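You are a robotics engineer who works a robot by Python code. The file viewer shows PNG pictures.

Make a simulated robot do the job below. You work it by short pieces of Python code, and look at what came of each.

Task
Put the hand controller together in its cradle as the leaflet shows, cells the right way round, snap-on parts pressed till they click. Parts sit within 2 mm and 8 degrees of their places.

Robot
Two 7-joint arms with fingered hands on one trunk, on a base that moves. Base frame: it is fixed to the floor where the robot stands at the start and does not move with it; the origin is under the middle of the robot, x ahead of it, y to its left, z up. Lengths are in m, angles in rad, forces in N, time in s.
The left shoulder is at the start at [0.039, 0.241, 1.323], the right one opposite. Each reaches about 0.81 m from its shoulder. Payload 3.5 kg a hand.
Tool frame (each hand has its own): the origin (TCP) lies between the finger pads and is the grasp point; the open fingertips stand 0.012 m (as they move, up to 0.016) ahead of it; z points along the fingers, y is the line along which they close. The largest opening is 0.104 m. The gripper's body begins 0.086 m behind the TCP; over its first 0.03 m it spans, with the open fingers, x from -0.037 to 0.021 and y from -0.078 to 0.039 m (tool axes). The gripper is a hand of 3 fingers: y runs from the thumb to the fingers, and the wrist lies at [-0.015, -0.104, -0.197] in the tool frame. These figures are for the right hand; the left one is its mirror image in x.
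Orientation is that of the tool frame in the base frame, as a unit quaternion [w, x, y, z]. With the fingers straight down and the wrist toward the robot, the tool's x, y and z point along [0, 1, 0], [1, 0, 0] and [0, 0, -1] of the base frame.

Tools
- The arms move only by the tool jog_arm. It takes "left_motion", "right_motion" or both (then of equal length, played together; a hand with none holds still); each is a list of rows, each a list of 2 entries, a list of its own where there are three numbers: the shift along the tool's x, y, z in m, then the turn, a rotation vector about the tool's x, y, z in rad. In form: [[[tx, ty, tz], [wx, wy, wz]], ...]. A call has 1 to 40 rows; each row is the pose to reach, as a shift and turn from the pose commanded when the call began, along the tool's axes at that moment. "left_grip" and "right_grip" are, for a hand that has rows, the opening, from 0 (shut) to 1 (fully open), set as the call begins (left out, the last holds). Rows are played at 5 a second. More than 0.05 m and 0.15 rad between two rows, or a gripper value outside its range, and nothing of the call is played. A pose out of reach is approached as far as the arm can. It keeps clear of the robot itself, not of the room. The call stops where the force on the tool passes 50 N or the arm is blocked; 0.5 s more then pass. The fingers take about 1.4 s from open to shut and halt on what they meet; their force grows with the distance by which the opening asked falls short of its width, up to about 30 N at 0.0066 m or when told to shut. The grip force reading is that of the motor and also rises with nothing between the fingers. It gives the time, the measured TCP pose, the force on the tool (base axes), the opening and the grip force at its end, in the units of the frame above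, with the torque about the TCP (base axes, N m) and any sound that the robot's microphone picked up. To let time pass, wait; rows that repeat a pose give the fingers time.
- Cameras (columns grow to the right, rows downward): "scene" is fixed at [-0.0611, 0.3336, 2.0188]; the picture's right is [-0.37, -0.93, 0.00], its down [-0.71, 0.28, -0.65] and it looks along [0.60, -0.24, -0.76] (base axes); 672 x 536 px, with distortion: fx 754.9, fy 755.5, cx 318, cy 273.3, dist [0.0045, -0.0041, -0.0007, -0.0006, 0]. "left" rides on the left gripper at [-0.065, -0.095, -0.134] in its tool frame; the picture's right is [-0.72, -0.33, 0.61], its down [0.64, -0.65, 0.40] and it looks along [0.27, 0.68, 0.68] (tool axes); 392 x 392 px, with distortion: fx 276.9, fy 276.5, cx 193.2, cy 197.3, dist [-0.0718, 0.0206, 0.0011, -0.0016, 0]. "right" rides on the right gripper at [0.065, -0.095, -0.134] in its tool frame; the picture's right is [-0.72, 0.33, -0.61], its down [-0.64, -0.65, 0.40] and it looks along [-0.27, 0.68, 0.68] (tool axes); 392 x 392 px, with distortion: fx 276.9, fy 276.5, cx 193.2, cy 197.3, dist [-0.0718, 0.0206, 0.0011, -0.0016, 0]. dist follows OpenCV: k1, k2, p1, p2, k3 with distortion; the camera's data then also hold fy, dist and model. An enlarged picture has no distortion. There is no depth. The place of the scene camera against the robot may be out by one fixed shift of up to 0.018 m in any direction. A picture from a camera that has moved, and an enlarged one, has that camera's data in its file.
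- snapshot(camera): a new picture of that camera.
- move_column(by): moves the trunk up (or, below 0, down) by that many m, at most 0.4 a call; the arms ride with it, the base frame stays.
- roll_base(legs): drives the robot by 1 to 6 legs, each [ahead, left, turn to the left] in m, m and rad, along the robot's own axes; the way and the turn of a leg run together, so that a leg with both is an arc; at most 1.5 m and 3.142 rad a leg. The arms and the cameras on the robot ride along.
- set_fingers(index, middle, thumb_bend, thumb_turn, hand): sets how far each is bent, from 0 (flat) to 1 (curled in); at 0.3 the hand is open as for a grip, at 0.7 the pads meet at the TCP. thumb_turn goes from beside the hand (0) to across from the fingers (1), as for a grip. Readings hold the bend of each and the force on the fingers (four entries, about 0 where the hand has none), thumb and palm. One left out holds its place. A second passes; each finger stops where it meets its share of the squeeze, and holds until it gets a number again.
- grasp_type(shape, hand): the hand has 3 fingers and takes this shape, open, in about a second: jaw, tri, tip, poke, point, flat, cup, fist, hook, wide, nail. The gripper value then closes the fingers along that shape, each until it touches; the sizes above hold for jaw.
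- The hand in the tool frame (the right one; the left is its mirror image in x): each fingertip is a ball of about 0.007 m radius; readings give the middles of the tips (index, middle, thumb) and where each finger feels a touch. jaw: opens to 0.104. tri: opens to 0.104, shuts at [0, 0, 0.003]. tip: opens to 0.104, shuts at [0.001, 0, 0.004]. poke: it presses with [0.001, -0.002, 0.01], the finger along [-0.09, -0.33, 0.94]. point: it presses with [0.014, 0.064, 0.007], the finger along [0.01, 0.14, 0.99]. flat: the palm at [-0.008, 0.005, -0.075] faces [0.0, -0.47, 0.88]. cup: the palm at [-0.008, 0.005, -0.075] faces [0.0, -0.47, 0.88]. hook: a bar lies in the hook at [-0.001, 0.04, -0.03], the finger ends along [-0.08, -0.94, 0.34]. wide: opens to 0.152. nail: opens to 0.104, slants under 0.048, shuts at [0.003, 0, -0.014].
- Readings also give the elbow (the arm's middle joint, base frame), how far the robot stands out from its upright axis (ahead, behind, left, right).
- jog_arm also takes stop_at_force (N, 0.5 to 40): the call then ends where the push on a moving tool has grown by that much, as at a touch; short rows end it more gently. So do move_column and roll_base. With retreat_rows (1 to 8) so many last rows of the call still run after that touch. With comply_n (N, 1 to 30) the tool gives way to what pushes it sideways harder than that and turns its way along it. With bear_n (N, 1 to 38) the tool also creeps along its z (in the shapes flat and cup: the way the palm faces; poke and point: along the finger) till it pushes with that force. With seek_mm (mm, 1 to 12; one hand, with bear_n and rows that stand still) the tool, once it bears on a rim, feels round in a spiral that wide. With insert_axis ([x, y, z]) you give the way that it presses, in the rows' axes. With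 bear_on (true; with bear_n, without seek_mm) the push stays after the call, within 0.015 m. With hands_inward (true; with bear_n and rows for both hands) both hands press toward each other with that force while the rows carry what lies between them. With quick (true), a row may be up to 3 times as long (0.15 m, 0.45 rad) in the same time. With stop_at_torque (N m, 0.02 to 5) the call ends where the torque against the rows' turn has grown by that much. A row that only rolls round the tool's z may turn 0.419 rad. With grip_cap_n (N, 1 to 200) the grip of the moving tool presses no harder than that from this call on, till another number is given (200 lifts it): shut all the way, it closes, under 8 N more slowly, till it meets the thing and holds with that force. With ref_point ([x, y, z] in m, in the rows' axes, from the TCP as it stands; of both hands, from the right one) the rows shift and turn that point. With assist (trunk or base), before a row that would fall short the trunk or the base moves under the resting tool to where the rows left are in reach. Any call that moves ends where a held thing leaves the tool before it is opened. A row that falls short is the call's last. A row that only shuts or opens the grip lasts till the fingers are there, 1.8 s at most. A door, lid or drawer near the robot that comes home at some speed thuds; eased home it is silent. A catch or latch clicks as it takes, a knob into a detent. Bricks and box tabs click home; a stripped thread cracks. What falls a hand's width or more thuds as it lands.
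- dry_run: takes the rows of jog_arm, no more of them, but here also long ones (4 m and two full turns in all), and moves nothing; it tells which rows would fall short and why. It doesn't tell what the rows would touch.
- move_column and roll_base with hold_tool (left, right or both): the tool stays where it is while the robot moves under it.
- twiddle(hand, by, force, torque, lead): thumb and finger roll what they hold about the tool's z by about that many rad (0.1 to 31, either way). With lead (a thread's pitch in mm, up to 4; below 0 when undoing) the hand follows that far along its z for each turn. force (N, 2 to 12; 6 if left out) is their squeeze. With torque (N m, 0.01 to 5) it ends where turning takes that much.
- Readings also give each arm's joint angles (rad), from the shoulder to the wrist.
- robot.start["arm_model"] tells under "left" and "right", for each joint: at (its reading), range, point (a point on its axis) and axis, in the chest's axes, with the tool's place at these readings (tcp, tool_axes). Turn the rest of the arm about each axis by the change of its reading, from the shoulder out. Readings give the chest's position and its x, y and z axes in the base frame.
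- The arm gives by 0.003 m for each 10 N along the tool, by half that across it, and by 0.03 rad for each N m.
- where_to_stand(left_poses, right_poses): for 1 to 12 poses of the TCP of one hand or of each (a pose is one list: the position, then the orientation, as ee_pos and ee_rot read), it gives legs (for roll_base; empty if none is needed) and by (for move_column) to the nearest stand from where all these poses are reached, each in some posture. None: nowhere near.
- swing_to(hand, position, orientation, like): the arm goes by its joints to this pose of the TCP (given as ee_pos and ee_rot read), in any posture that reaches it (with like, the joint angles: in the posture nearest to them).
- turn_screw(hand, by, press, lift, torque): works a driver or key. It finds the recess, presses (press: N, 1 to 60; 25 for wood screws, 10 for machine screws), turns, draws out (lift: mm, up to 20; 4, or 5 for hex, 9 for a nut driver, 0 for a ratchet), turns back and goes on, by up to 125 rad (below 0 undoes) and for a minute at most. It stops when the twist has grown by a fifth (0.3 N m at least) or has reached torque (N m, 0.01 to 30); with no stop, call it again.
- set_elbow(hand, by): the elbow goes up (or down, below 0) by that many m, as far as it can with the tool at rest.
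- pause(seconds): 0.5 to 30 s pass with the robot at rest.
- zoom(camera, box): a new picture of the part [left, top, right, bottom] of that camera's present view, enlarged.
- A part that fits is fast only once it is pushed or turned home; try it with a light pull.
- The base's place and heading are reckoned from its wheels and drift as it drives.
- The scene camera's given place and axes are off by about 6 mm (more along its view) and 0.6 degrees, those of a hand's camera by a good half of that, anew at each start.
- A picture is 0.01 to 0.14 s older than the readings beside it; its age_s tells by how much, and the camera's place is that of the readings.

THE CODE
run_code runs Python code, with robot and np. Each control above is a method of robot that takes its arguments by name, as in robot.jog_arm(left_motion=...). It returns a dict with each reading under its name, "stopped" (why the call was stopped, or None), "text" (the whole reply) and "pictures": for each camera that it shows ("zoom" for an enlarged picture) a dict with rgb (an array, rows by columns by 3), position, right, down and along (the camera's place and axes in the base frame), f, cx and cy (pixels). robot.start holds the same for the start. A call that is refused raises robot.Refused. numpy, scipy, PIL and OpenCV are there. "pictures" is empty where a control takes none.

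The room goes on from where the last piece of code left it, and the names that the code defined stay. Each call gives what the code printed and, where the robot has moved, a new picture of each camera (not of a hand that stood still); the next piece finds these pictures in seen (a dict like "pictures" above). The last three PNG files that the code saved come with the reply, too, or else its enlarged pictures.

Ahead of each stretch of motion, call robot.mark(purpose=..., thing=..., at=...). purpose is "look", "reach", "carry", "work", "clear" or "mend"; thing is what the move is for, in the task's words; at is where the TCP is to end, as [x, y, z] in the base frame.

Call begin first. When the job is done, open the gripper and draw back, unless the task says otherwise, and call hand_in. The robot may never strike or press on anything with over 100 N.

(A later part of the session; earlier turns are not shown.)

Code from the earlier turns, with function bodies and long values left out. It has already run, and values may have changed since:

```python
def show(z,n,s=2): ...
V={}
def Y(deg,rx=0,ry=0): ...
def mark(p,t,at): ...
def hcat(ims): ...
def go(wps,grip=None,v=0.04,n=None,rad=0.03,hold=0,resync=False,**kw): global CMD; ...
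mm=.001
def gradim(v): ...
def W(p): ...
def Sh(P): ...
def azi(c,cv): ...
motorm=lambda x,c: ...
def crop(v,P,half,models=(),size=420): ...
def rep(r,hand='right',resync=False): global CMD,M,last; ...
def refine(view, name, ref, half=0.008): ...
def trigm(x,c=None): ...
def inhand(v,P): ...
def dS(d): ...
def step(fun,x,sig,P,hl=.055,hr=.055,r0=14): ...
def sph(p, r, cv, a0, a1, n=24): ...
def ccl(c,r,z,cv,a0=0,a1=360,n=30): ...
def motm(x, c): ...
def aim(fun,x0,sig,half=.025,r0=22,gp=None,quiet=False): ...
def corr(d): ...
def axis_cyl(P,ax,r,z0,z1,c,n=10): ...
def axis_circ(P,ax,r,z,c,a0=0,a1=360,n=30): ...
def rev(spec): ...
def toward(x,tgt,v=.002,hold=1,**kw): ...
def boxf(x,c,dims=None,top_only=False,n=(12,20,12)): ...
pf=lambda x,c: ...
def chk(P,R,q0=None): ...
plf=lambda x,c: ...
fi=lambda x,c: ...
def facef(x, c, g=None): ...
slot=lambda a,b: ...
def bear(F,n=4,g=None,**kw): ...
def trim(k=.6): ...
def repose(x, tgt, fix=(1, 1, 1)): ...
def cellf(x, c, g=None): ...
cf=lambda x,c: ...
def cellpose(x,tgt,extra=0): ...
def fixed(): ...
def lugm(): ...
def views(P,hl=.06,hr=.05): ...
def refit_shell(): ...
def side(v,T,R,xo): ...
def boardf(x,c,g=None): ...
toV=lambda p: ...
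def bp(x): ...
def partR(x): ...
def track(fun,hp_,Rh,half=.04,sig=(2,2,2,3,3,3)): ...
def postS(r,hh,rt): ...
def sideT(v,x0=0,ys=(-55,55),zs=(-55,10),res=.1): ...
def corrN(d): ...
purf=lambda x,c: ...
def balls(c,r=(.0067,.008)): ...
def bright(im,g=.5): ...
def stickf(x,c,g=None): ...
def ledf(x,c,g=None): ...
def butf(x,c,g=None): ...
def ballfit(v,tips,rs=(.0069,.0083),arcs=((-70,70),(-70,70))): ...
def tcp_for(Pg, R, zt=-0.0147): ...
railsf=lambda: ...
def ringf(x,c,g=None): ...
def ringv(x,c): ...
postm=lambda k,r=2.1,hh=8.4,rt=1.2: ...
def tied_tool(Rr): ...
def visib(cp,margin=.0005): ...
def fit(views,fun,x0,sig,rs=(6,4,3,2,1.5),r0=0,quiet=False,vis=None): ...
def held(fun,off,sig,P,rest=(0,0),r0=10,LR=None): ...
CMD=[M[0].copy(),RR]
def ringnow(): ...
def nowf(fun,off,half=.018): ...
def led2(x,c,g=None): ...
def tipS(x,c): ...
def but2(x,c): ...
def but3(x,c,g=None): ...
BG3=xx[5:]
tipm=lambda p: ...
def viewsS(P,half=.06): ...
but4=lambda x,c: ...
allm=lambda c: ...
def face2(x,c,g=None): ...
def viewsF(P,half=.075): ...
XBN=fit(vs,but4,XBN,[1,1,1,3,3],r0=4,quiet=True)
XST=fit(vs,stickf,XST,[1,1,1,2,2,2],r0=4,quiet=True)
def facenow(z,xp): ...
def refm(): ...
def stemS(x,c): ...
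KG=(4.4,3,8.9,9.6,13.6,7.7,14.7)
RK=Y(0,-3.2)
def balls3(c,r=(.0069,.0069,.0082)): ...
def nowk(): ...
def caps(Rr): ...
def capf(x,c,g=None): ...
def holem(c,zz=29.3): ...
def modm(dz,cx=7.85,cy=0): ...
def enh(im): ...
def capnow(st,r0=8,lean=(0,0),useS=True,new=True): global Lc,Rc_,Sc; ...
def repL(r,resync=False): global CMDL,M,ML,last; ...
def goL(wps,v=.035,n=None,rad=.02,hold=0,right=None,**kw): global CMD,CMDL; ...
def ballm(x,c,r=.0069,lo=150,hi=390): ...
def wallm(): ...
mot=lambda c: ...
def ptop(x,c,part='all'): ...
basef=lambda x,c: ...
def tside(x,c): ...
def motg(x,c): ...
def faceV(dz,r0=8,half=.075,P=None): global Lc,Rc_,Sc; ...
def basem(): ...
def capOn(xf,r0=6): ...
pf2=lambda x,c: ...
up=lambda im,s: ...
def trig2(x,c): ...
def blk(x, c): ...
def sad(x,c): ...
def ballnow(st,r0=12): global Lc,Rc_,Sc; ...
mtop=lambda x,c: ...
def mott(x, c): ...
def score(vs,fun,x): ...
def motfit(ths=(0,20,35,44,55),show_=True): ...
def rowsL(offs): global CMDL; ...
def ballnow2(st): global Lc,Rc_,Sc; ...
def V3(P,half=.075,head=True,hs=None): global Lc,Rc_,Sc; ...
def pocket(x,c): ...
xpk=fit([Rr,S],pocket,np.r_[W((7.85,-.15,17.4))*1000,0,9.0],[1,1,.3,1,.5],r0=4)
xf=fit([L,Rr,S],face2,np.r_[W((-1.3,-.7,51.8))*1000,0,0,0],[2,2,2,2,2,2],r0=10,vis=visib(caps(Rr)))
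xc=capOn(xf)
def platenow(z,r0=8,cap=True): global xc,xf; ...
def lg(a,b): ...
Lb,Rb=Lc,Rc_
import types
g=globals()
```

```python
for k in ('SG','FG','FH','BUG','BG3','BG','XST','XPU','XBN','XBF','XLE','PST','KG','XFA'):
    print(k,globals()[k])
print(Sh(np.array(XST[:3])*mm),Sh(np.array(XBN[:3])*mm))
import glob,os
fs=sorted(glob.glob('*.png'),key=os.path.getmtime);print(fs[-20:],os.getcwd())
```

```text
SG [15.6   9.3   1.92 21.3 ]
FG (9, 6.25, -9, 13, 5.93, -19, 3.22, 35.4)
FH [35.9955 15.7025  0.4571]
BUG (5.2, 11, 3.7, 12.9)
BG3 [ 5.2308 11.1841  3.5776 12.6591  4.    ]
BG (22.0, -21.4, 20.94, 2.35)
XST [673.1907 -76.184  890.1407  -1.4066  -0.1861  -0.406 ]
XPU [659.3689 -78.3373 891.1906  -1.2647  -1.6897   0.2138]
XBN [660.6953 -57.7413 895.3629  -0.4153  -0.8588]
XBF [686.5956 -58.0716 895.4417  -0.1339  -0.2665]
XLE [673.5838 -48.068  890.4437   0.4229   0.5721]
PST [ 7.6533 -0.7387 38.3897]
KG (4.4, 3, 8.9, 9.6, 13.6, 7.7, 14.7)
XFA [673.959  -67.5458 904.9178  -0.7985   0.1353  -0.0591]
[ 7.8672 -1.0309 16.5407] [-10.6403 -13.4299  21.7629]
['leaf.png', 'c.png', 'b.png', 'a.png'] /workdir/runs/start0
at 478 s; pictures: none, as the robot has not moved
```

```python
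print(xpk,Sh(np.array(xpk[:3])*mm))
cands=[k for k,v in globals().items() if isinstance(v,dict) and 'rgb' in v]
print([(k,globals()[k].get('cam'),globals()[k]['rgb'].shape) for k in cands])
ims=[]
for k in cands:
    v=globals()[k]
    try:
        im=bright(crop(v,W((8,0,20)),.03,[],400),.75)
        im=np.array(im).copy();import cv2;cv2.putText(im,k,(5,20),0,.7,(255,255,0),2);ims.append(im)
    except Exception as e: print(k,e)
while len(ims)%5: ims.append(np.zeros_like(ims[0]))
show(np.vstack([np.hstack(ims[i:i+5]) for i in range(0,len(ims),5)]),'a',1)
```

```text
[674.8165 -76.4347 890.801    0.1241   9.0771] [ 8.1264  0.5936 17.201 ]
[('S', 'scene', (671, 670, 3)), ('zA', 'scene', (538, 672, 3)), ('zB', 'scene', (538, 672, 3)), ('zC', 'scene', (538, 672, 3)), ('zD', 'scene', (538, 672, 3)), ('zR', 'right', (392, 392, 3)), ('zL', 'left', (392, 392, 3)), ('s', None, (536, 672, 3)), ('zR1', 'right', (392, 392, 3)), ('zL1', 'left', (392, 392, 3)), ('Rf', 'right', (700, 702, 3)), ('SL', 'scene', (538, 672, 3)), ('vl', 'left', (392, 392, 3)), ('L', 'left', (670, 672, 3)), ('Rr', 'right', (1056, 1054, 3)), ('v2', 'right', (702, 704, 3)), ('cB', 'scene', (538, 672, 3)), ('vS', 'scene', (538, 672, 3)), ('c', 'right', (979, 984, 3)), ('vprev', 'right', (756, 761, 3)), ('vB', 'scene', (538, 672, 3)), ('Lf', 'left', (391, 430, 3)), ('Sf', 'scene', (538, 672, 3)), ('Rr2', 'right', (392, 392, 3)), ('Rn_', 'right', (760, 767, 3)), ('Ln', 'left', (505, 555, 3)), ('Lt', 'left', (392, 392, 3)), ('sc', 'scene', (536, 672, 3)), ('Rb', 'right', (1088, 1082, 3)), ('v0', 'scene', (538, 672, 3)), ('Lp', 'left', (509, 508, 3)), ('L2', 'left', (695, 698, 3)), ('Rp', 'right', (854, 859, 3)), ('Lc', 'left', (670, 672, 3)), ('Rc_', 'right', (1088, 1082, 3)), ('Sc', 'scene', (671, 670, 3)), ('Lb',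 'left', (670, 672, 3))]
s 'cam'
at 478 s; pictures: none, as the robot has not moved
```

```python
from PIL import Image
print(len(ims),ims[0].shape)
sheet=np.vstack([np.hstack(ims[i:i+5]) for i in range(0,len(ims),5)])
print(sheet.shape)
sel=[i for i,k in enumerate([k for k in cands if k!='s']) if k in ('vprev','Lf','Rn_','Ln','Lp','L2','Rp','Rf','v2','c')]
sh=[ims[i] for i in sel]
Image.fromarray(np.vstack([np.hstack(sh[:5]),np.hstack(sh[5:10])]).astype(np.uint8)).save('b.png')
```

```text
40 (400, 400, 3)
(3200, 2000, 3)
at 478 s; pictures: b.png
```

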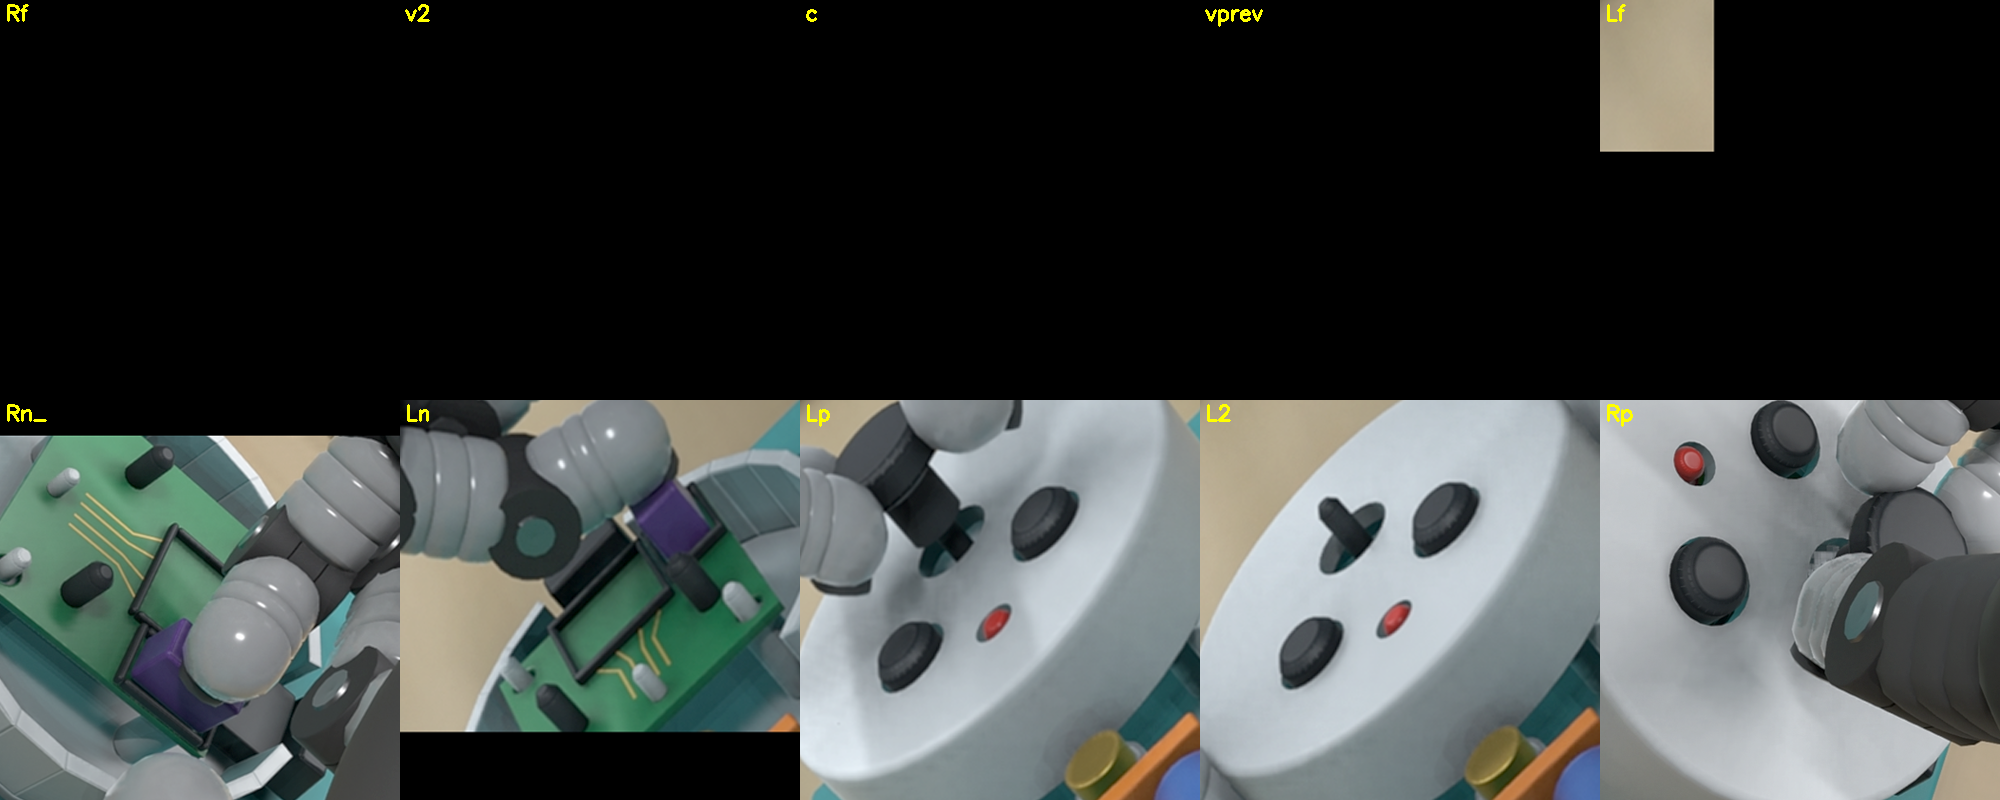

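```python
p0=CMD[0].copy()
p1=p0+dS((-3.5,-0.3,1.5));p2=p1+dS((0,0,7.5))
mark('mend','stick module (lift clear to press it home again)',p2)
go([(p0+dS((-1,0,1.0)),RK),(p1,RK),(p2,RK)],v=.002,rad=.001,hold=1)
def platenow2(z,zc,cxc=7.9,r0=10):
    global xf,xc
    L,Rr,S=V3(W((-10,0,30)),.07,head=False)
    xf=fit([L,Rr,S],face2,np.r_[W((-.6,-.2,z))*1000,0,0,0],[2,2,3,2,3,3],r0=r0,vis=visib(caps(Rr)));print('plate',Sh(xf[:3]*mm).round(2))
    f=lambda x,c:rev([('c',KG[2],KG[3],80),('s',KG[2],KG[3]+.3,KG[4]-.3),('c',KG[2],KG[4],180),('c',KG[5],KG[6],180)])(x,c)
    xc=fit([L,Rr],f,np.r_[W((cxc,0,zc))*1000,0,0],[1.5,1.5,1.5,3,3],r0=10,vis=visib(caps(Rr)));print('cap',Sh(xc[:3]*mm).round(2))
    show(hcat([bright(crop(v,W((0,0,35)),.046,[lambda c:face2(xf,c),lambda c:f(xc,c),lambda c:capf(xc,c)],800),.75) for v in (L,Rr)]),'a',1)
platenow2(38.5,43.5,5.5)
```

```text
t 480.3 meas [674.9, -71.6, 931.2] [-0.2, -3.0, 0.0] cmd [674.3, -70.2, 932.4] F [0.3, 0.4, -0.2] open 0.0117 grip 3.8 [2.2, 2.7, 0.0, 0.1, 4.2, 0.0]
   tips [[5.9, 10.1, 2.8], [-11.4, 12.3, 3.6], [1.3, -15.0, 2.8]] touch [[1.7, 6.1, 2.6], [-8.0, 8.9, 4.4], [-0.9, -9.4, 3.2]] q [1.56, 0.11, -1.78, 1.8, 0.73, -1.58, 1.88]
tie right [ 5. -4.] q 0.77 d [-0.8 -0.1 -0.5 -1.1  1.   1.9] rms 0.47
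tie scene [-1. -1.] q 0.95 d [-0.6 -0.  -0.  -0.1  0.1  0.1] rms 0.40
tie left [ 4. -1.] q 0.94 d [-0.2  0.5  0.   1.3  0.3 -0.7] rms 0.47
fit [674.34 -67.12 913.24  -1.1    0.83  -0.19] +- [0.03 0.03 0.03 0.14 0.09 0.09] w [0.78, 0.57, 0.37]
plate [-1.19  0.17 39.64]
fit [674.34 -73.83 916.91  -0.77   0.99] +- [0.22 0.19 0.1  1.05 0.66] w [0.16, 0.2]
cap [ 5.52  0.14 43.31]
at 480 s; pictures: scene, right, a.png
```

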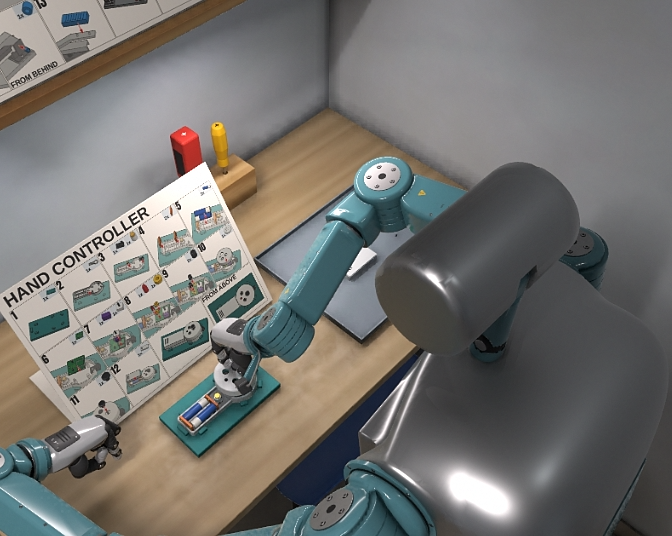

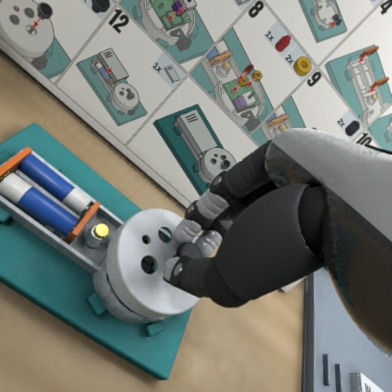

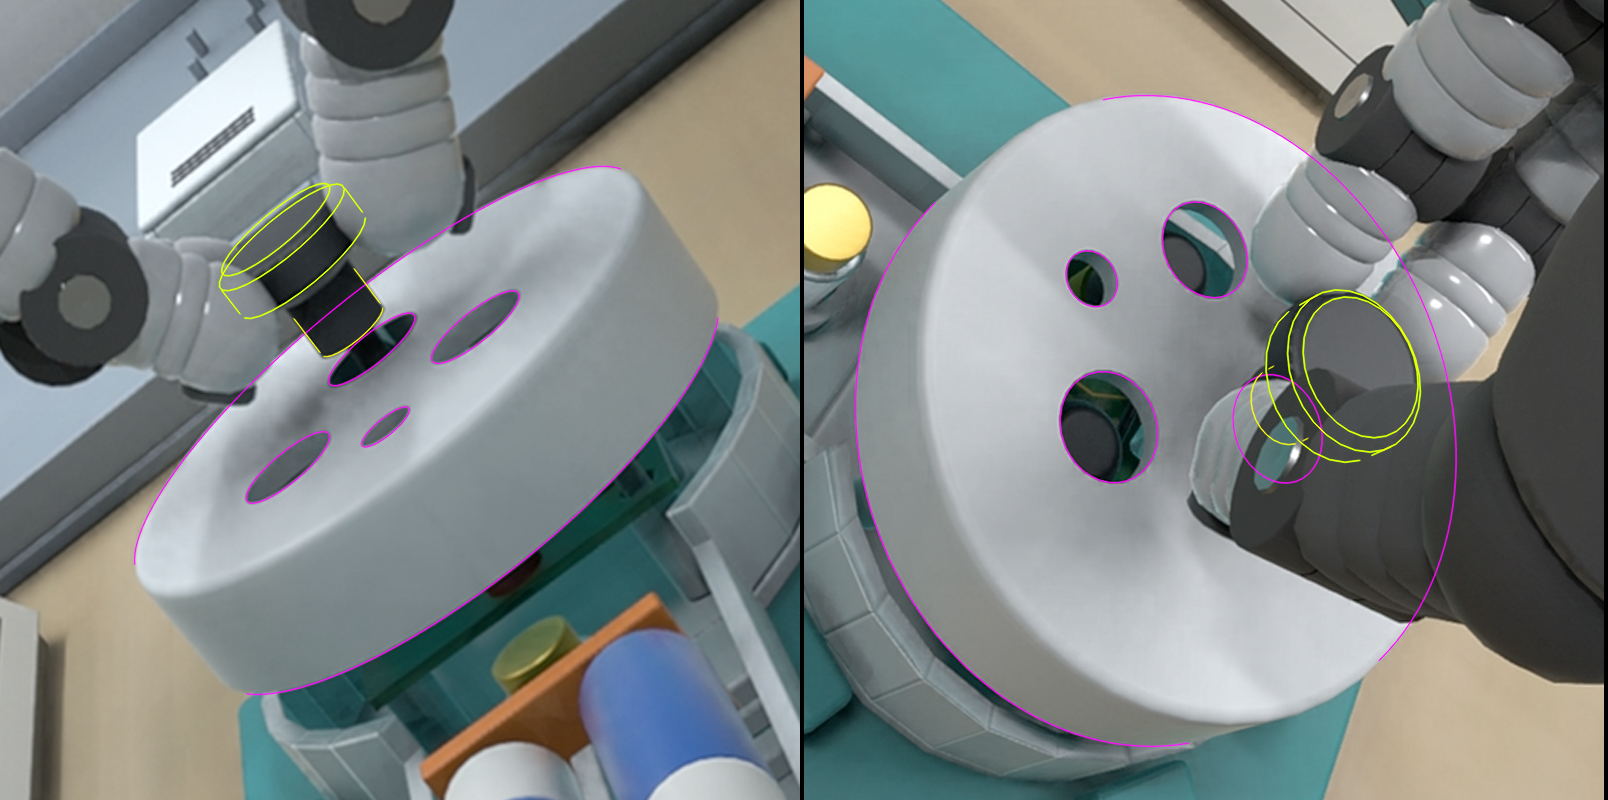

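```python
p0=CMD[0].copy()
p1=p0+dS((0.7,-0.3,-2.5));p2=p0+dS((0.9,-0.3,-7.4));p3=p0+dS((2.9,-0.1,-8.2))
mark('mend','stick module (press it home again)',p3+[0,0,-.0025])
go([(p1,RK),(p2,RK),(p3,RK)],v=.002,rad=.0006,hold=1)
platenow2(32.6,35.2,8.0)
```

```text
t 482.3 meas [675.3, -74.3, 924.0] [-0.2, -2.9, 0.1] cmd [674.2, -73.1, 924.2] F [1.0, -0.7, 0.1] open 0.0116 grip 4.6 [2.1, 2.7, 0.1, 0.1, 4.0, 0.0]
   tips [[5.9, 10.1, 2.8], [-11.4, 12.3, 3.6], [1.3, -15.0, 2.8]] touch [[1.7, 6.0, 3.3], [-8.2, 8.9, 3.7], [-1.1, -8.7, 2.8]] q [1.55, 0.12, -1.79, 1.81, 0.71, -1.57, 1.89]
tie right [ 4. -6.] q 0.75 d [-0.8 -0.2 -0.6 -0.4  1.   1.5] rms 0.54
tie scene [-1. -1.] q 0.95 d [-0.6 -0.  -0.  -0.1  0.1  0.1] rms 0.39
tie left [ 4. -1.] q 0.95 d [-0.3  1.  -0.1  0.7  0.3 -0.7] rms 0.47
fit [674.03 -67.95 906.16  -1.23   0.17  -0.2 ] +- [0.03 0.03 0.03 0.14 0.09 0.09] w [0.7, 0.55, 0.34]
plate [-0.36 -0.15 32.56]
fit [674.15 -77.04 909.9   -0.81   1.43] +- [0.25 0.2  0.11 1.14 0.7 ] w [0.16, 0.19]
cap [ 8.72 -0.07 36.3 ]
at 483 s; pictures: scene, right, a.png
```

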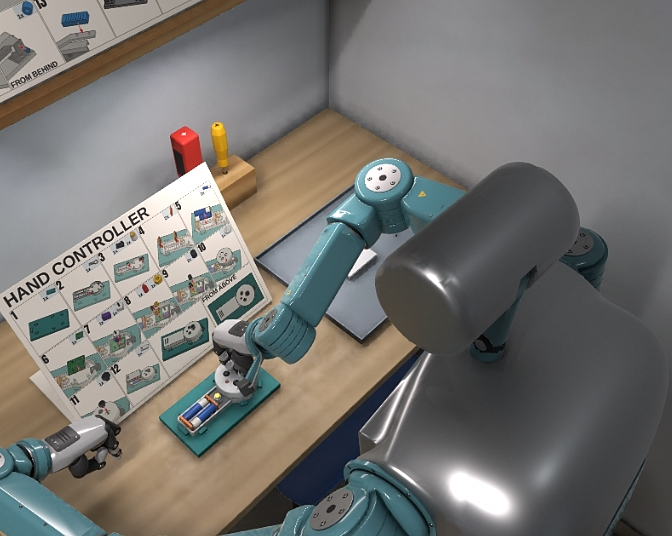

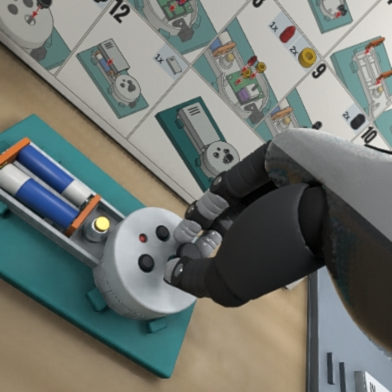

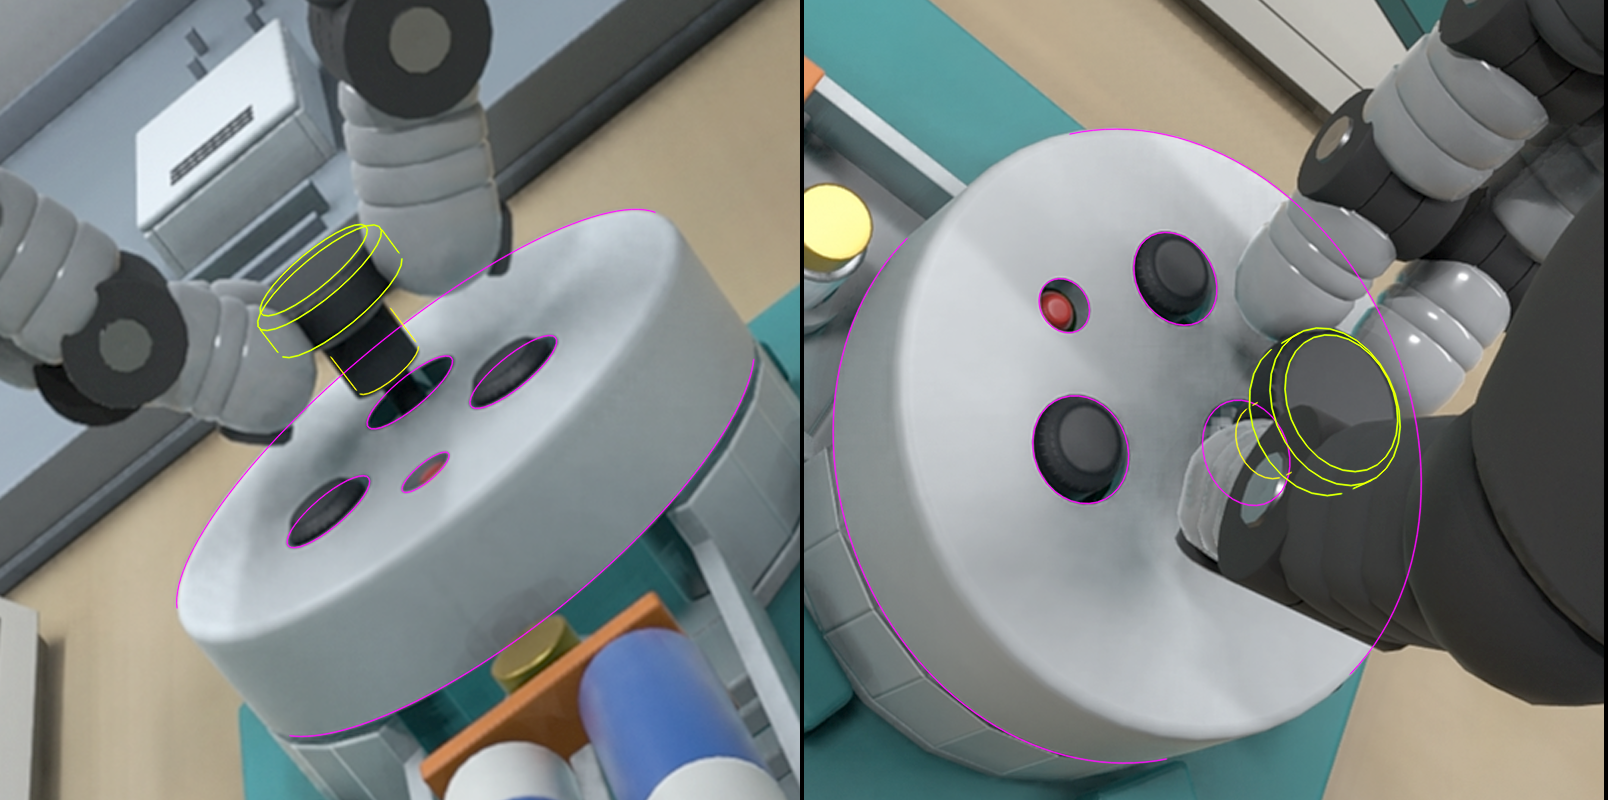

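```python
def butnow(L,Rr,quiet=True):
    out=[]
    fb=lambda x,c:rev([('c',BG3[0],BG3[1],180),('c',BG3[2],BG3[3],180)])(np.r_[x[:3],0,0],c)
    for sy in (-1,1):
        x=fit([L,Rr],fb,np.r_[W((-9.8,13*sy,21.7))*1000],[1.5,1.5,.7],r0=6,vis=visib(caps(Rr)),quiet=quiet);out.append(x)
    P=np.array([Sh(x[:3]*mm) for x in out]);print('buttons',P.round(2).tolist(),'socket',(P.mean(0)+[18,0,0]).round(2))
    return out,fb
o,fb=butnow(Lc,Rc_)
butnow(Lb,Rb)
# cap with neck
xk2=fit([Lc,Rc_],capf,xc,[1.5,1.5,1.5,3,3],r0=5,vis=visib(caps(Rc_)));print('cap',Sh(xk2[:3]*mm).round(2))
show(hcat([bright(crop(v,W((-3,0,35)),.026,[lambda c:fb(o[0],c),lambda c:fb(o[1],c),lambda c:capf(xk2,c)],800),.7) for v in (Lc,Rc_)]),'a',1)
```

```text
buttons [[-10.21, -12.53, 21.85], [-9.82, 13.21, 21.92]] socket [ 7.98  0.34 21.89]
buttons [[-9.91, -12.29, 21.95], [-9.06, 13.72, 21.94]] socket [ 8.51  0.71 21.95]
fit [674.53 -77.03 909.75  -1.88   1.01] +- [0.1  0.19 0.09 0.81 0.61] w [0.31, 0.14]
cap [ 8.72  0.3  36.15]
at 483 s; pictures: a.png
```

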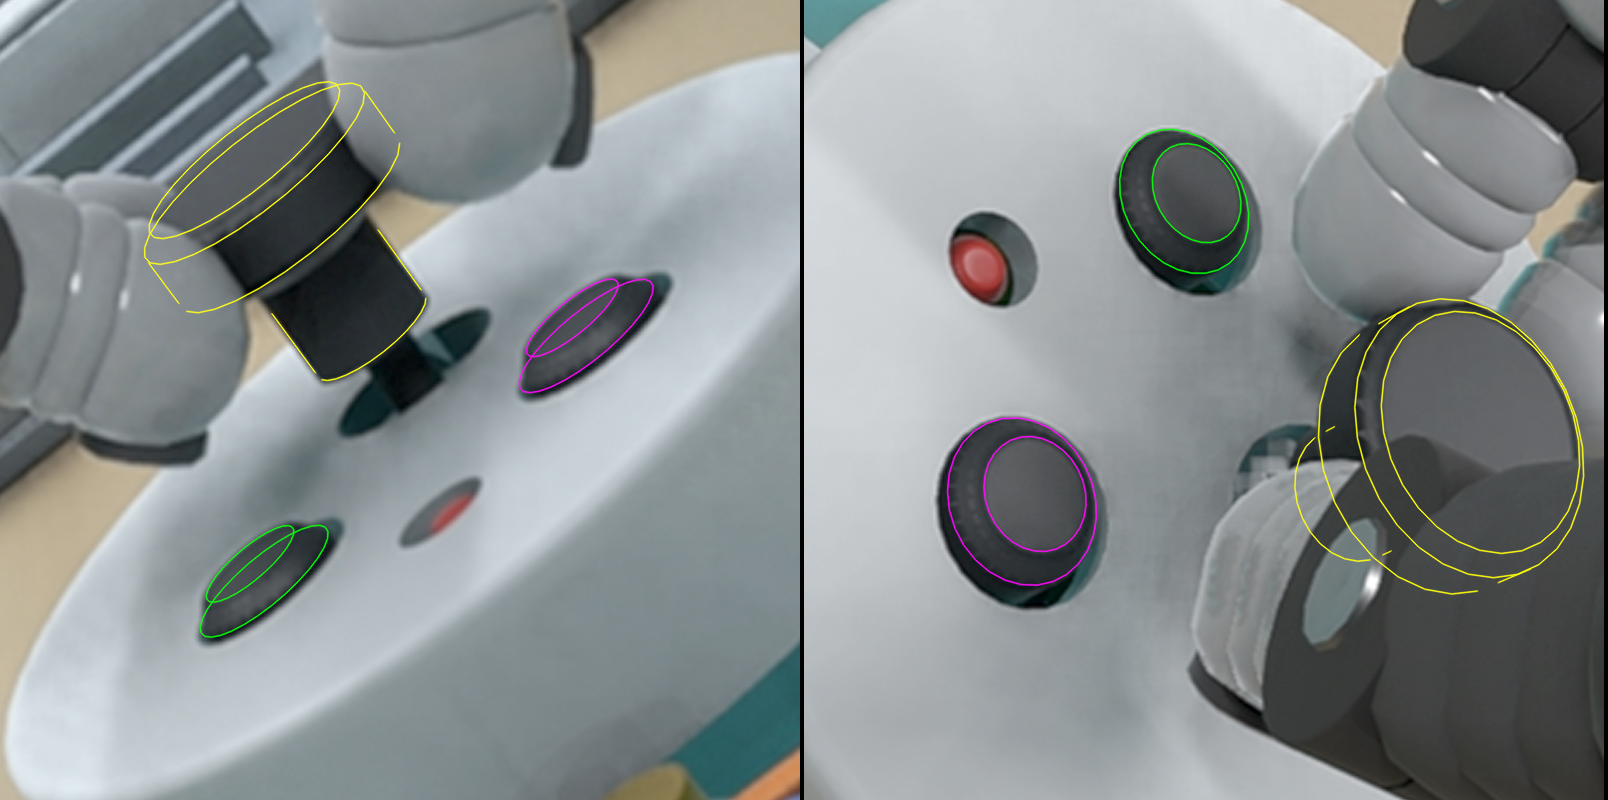

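```python
p0=CMD[0].copy()
go([(p0+dS((-0.9,-0.25,-0.6)),RK),(p0+dS((-0.9,-0.25,-1.4)),RK)],n=3,rad=.0004,hold=2)
platenow2(32.6,34.9,8.0)
o,fb=butnow(Lc,Rc_)
xk2=fit([Lc,Rc_],capf,xc,[1.5,1.5,1.5,3,3],r0=5,vis=visib(caps(Rc_)));print('cap',Sh(xk2[:3]*mm).round(2))
```

```text
t 483.6 meas [674.2, -73.5, 922.3] [-0.2, -2.9, 0.0] cmd [674.0, -72.2, 922.8] F [-0.1, 0.2, 0.0] open 0.0122 grip 5.5 [1.8, 3.1, 0.0, 0.0, 4.1, 0.0]
   tips [[5.9, 10.1, 2.8], [-11.6, 11.4, 3.5], [1.3, -15.0, 2.8]] touch [[2.4, 6.7, 3.1], [-7.7, 7.5, 2.9], [-0.8, -9.5, 3.4]] q [1.55, 0.11, -1.8, 1.8, 0.71, -1.57, 1.89]
tie right [ 2. -4.] q 0.75 d [ 0.4 -1.4  0.3 -2.2 -0.3  1.9] rms 0.54
tie scene [-1. -1.] q 0.95 d [-0.6 -0.  -0.1 -0.1  0.1  0.1] rms 0.39
tie left [ 4. -1.] q 0.95 d [-0.4  1.  -0.   0.6  0.3 -0.6] rms 0.48
fit [673.62 -67.51 906.16  -1.16   0.05  -0.16] +- [0.03 0.03 0.04 0.13 0.09 0.1 ] w [0.67, 0.55, 0.36]
plate [-0.81 -0.56 32.56]
fit [673.9  -75.99 908.62  -2.5    0.81] +- [0.25 0.21 0.11 1.21 0.72] w [0.16, 0.19]
cap [ 7.68 -0.32 35.02]
buttons [[-10.44, -12.84, 21.92], [-9.89, 13.11, 21.95]] socket [ 7.84  0.13 21.93]
fit [673.94 -75.88 908.7   -3.02   0.6 ] +- [0.09 0.13 0.08 0.71 0.49] w [0.32, 0.17]
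cap [ 7.57 -0.28 35.1 ]
at 484 s; pictures: scene, a.png
```

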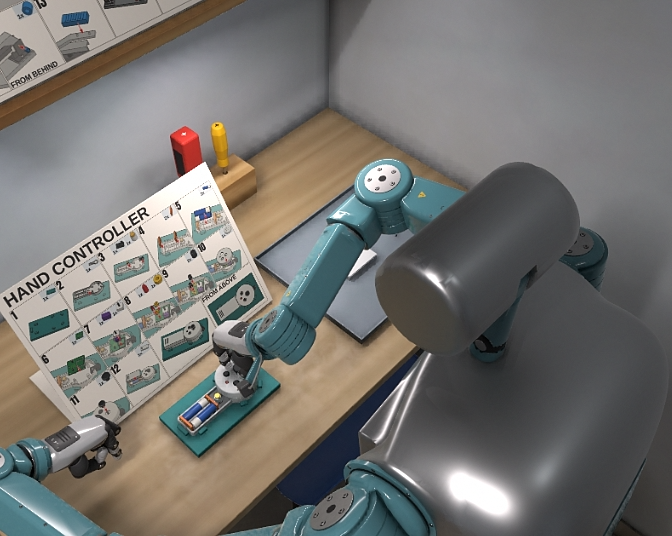

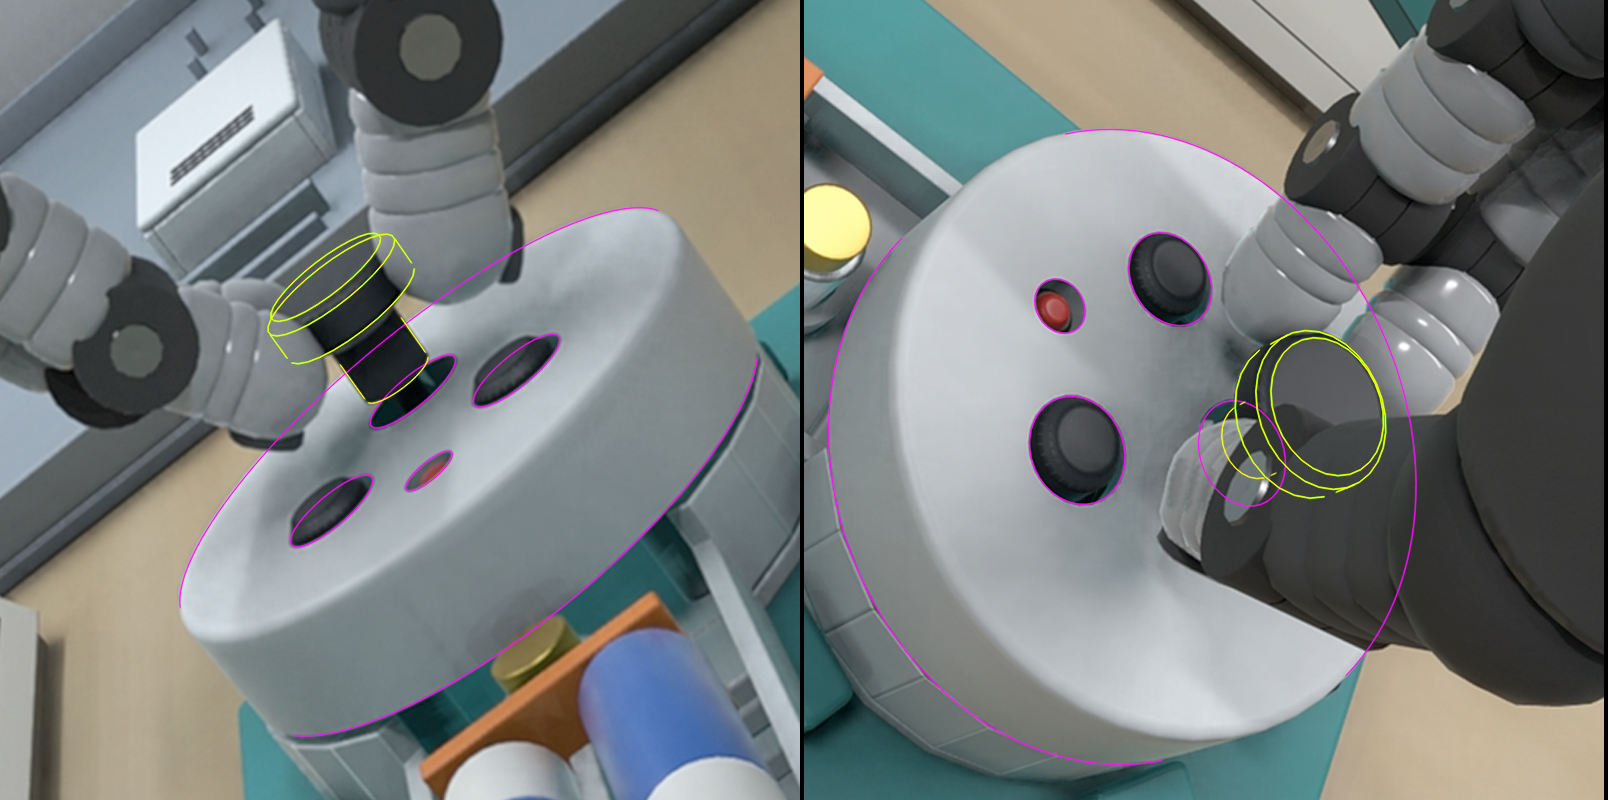

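```python
RK2=Y(0,-0.9)
go([(CMD[0]+[.0010,-.0001,-.0003],RK2)],n=3,hold=2)
platenow2(32.6,34.7,8.0)
o,fb=butnow(Lc,Rc_)
xk2=fit([Lc,Rc_],capf,xc,[1.5,1.5,1.5,3,3],r0=5,vis=visib(caps(Rc_)));print('cap',Sh(xk2[:3]*mm).round(2))
```

```text
t 484.9 meas [674.7, -74.1, 921.9] [-0.2, -0.9, 0.1] cmd [675.0, -72.3, 922.5] F [-0.6, -0.3, 0.4] open 0.0111 grip 5.1 [1.7, 3.1, 0.0, 0.0, 4.2, 0.0]
   tips [[5.9, 10.1, 2.8], [-11.6, 11.4, 3.5], [1.3, -15.0, 2.8]] touch [[1.7, 5.9, 3.8], [-8.0, 7.4, 3.3], [-1.5, -8.9, 3.0]] q [1.54, 0.12, -1.78, 1.78, 0.74, -1.56, 1.86]
tie right [ 4. -2.] q 0.77 d [ 0.6  0.   0.  -0.9 -0.   1.5] rms 0.46
tie scene [-1. -1.] q 0.95 d [-0.6 -0.  -0.  -0.1  0.1  0.1] rms 0.40
tie left [ 4. -1.] q 0.95 d [-0.4  0.9 -0.   0.6  0.4 -0.6] rms 0.47
fit [673.68 -67.6  906.13  -1.02   0.11  -0.19] +- [0.03 0.03 0.04 0.14 0.09 0.1 ] w [0.65, 0.51, 0.32]
plate [-0.72 -0.5  32.53]
fit [671.5  -73.79 911.59  -1.45  -0.54] +- [0.28 0.21 0.11 1.15 0.65] w [0.19, 0.17]
cap [ 5.46 -2.71 37.99]
buttons [[-10.36, -12.84, 21.95], [-9.79, 13.13, 21.96]] socket [ 7.93  0.14 21.96]
fit [671.32 -73.69 911.67  -0.65  -0.9 ] +- [0.23 0.16 0.1  0.94 0.53] w [0.15, 0.15]
cap [ 5.36 -2.89 38.07]
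at 485 s; pictures: scene, a.png
```

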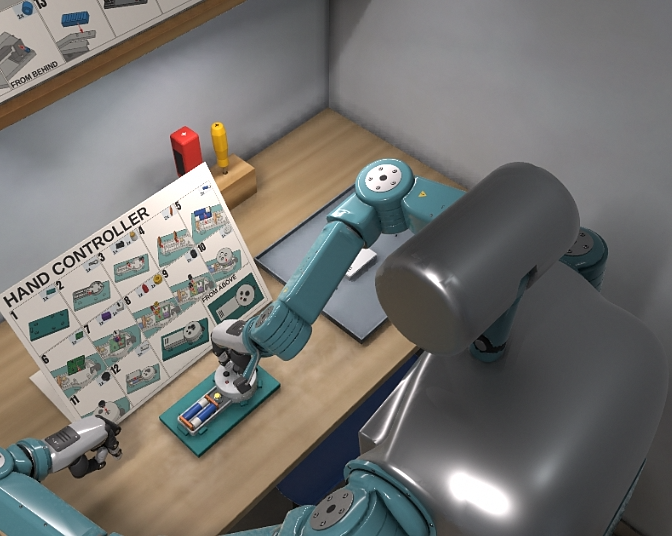

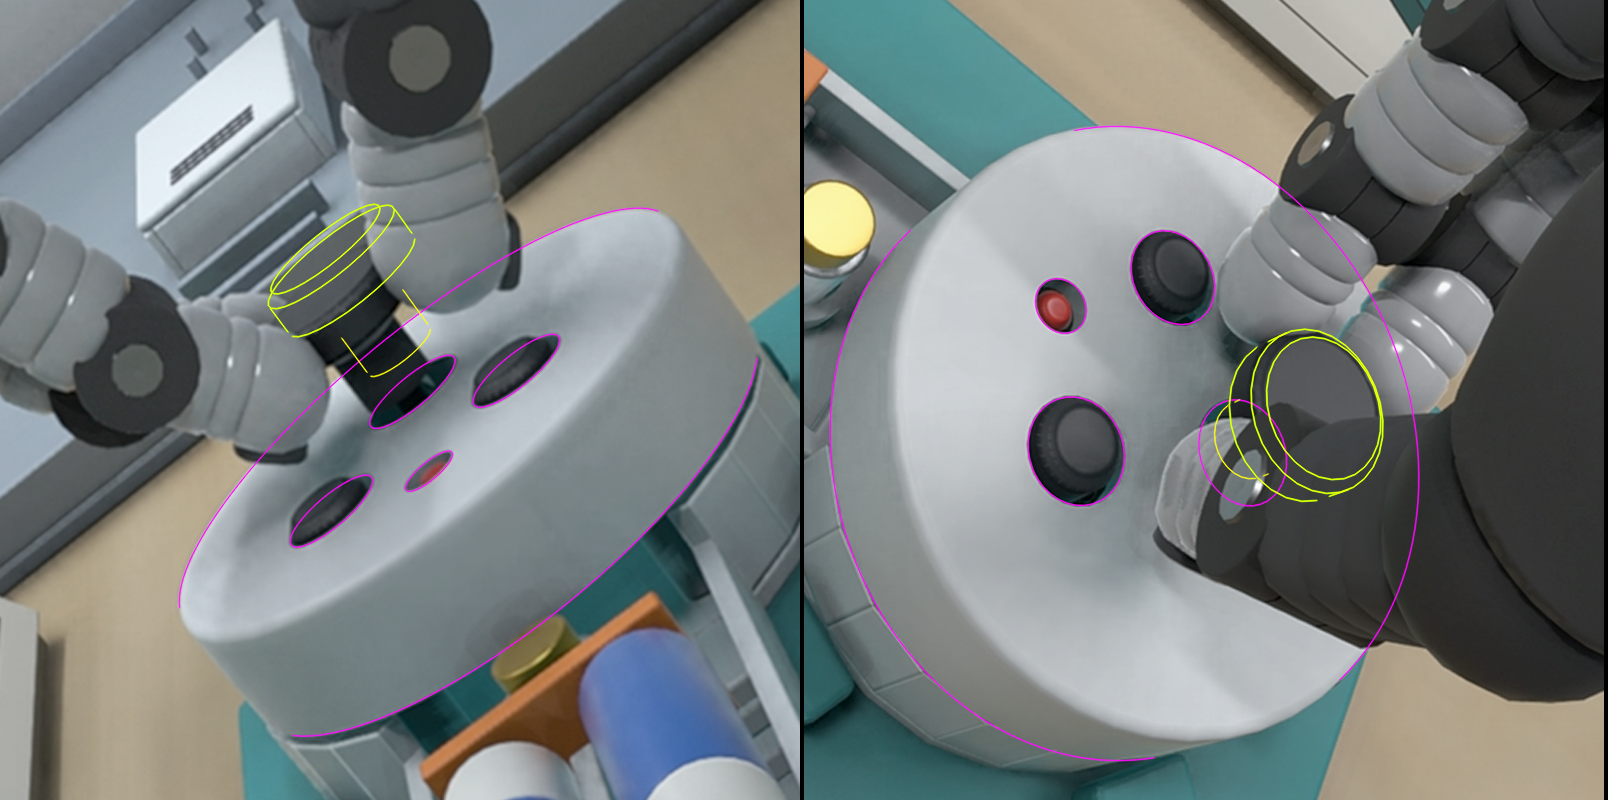

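```python
def capfit(p,lean=(0,0),r0=5):
    global xc
    xc=fit([Lc,Rc_],capf,np.r_[W(p)*1000,lean],[1.,1.,1.,2,2],r0=r0,vis=visib(caps(Rc_)));P=Sh(xc[:3]*mm)
    print('cap',P.round(2),'foot',(P[:2]+16.2*np.radians([xc[4],-xc[3]])).round(2))
    show(hcat([bright(crop(v,W((3,0,36)),.024,[lambda c:capf(xc,c)],800),.7) for v in (Lc,Rc_)]),'a',1)
capfit((7.4,0,34.3))
```

```text
fit [674.32 -75.76 907.67  -0.96   0.43] +- [0.1  0.13 0.09 0.7  0.49] w [0.28, 0.17]
cap [ 7.45  0.1  34.07] foot [7.57 0.37]
at 485 s; pictures: a.png
```

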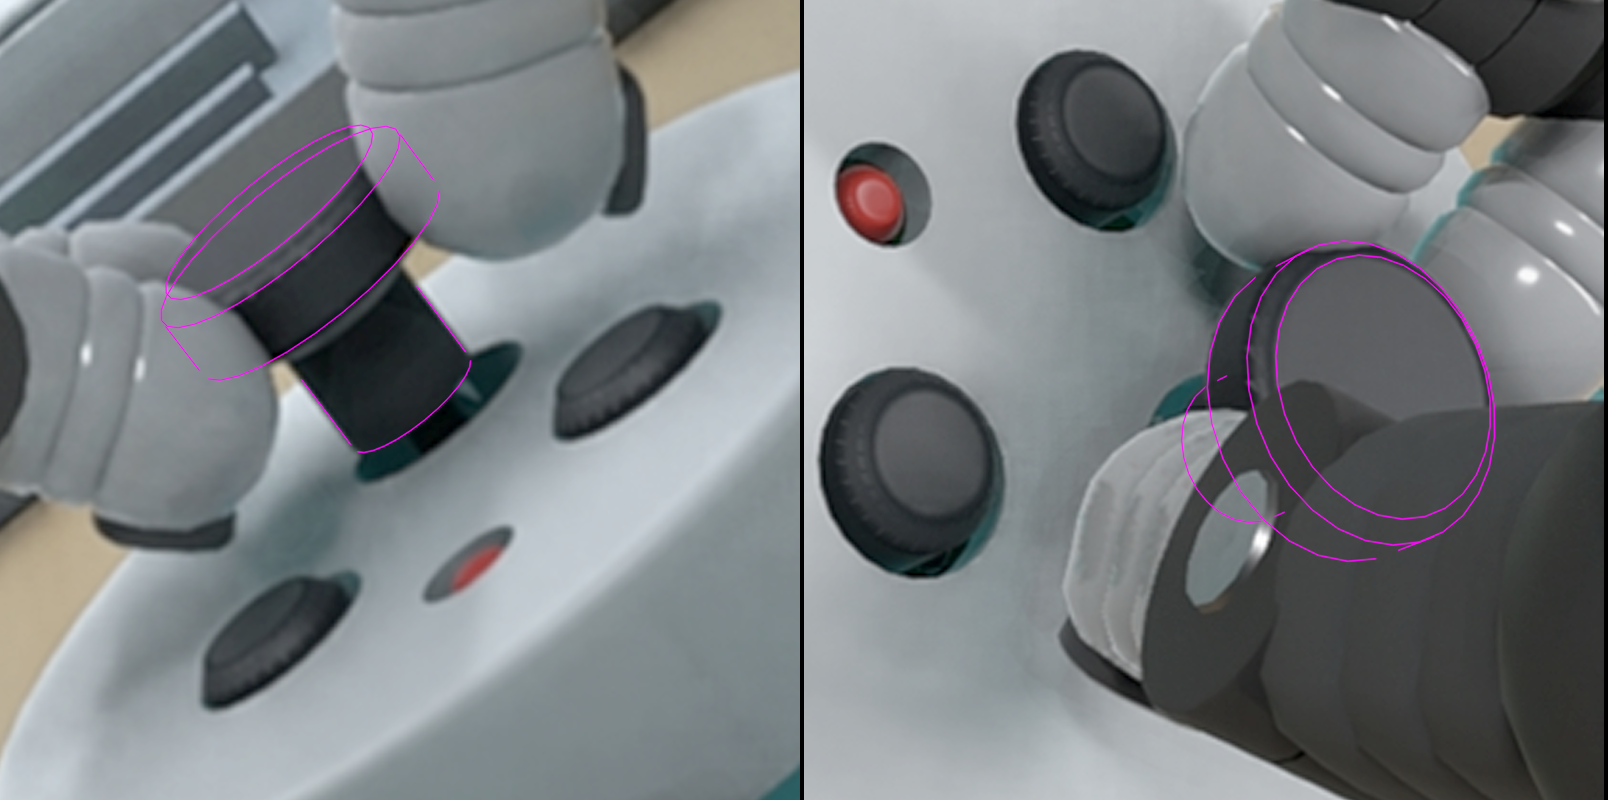

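```python
mark('work','stick module (pressed through its thumb cap)',M[0]+[0,0,-.0015])
rw=[[[-0.0004,0,0],[0,0,0]]]+[[[-0.0007,0,0],[0,0,0]]]*4
r=rep(robot.jog_arm(right_motion=rw,bear_n=4.5));CMD[0]=M[0]+[0,0,-.0012]
V3(W((-10,0,30)),.07,head=False);capfit((7.6,0,32.7));butnow(Lc,Rc_)
```

```text
t 486.2 meas [676.2, -73.6, 918.8] [-0.1, -1.1, 0.2] cmd [675.0, -72.3, 922.5] F [-0.4, -0.0, 2.7] open 0.0112 grip 6.0 [2.8, 4.0, 0.0, 0.0, 6.3, 0.0]
   tips [[5.9, 10.1, 2.8], [-11.6, 11.4, 3.5], [-0.2, -14.3, 3.0]] touch [[1.4, 5.9, 3.5], [-8.0, 7.5, 3.5], [-2.4, -9.2, 2.5]] q [1.54, 0.12, -1.78, 1.78, 0.73, -1.55, 1.86]
tie right [ 5. -5.] q 0.76 d [-0.3  0.3  0.2  0.   0.3  0.8] rms 0.50
tie scene [-1. -1.] q 0.95 d [-0.6 -0.  -0.  -0.1  0.1  0.1] rms 0.40
tie left [ 5. -1.] q 0.94 d [-0.3  0.6 -0.1  0.7  0.4 -0.6] rms 0.47
fit [674.68 -76.34 905.89   0.16   0.29] +- [0.11 0.15 0.09 0.7  0.54] w [0.23, 0.17]
cap [ 8.03  0.45 32.29] foot [8.11 0.41]
buttons [[-10.33, -12.39, 21.9], [-9.34, 13.55, 22.0]] socket [ 8.16  0.58 21.95]
at 486 s; pictures: scene, a.png
```

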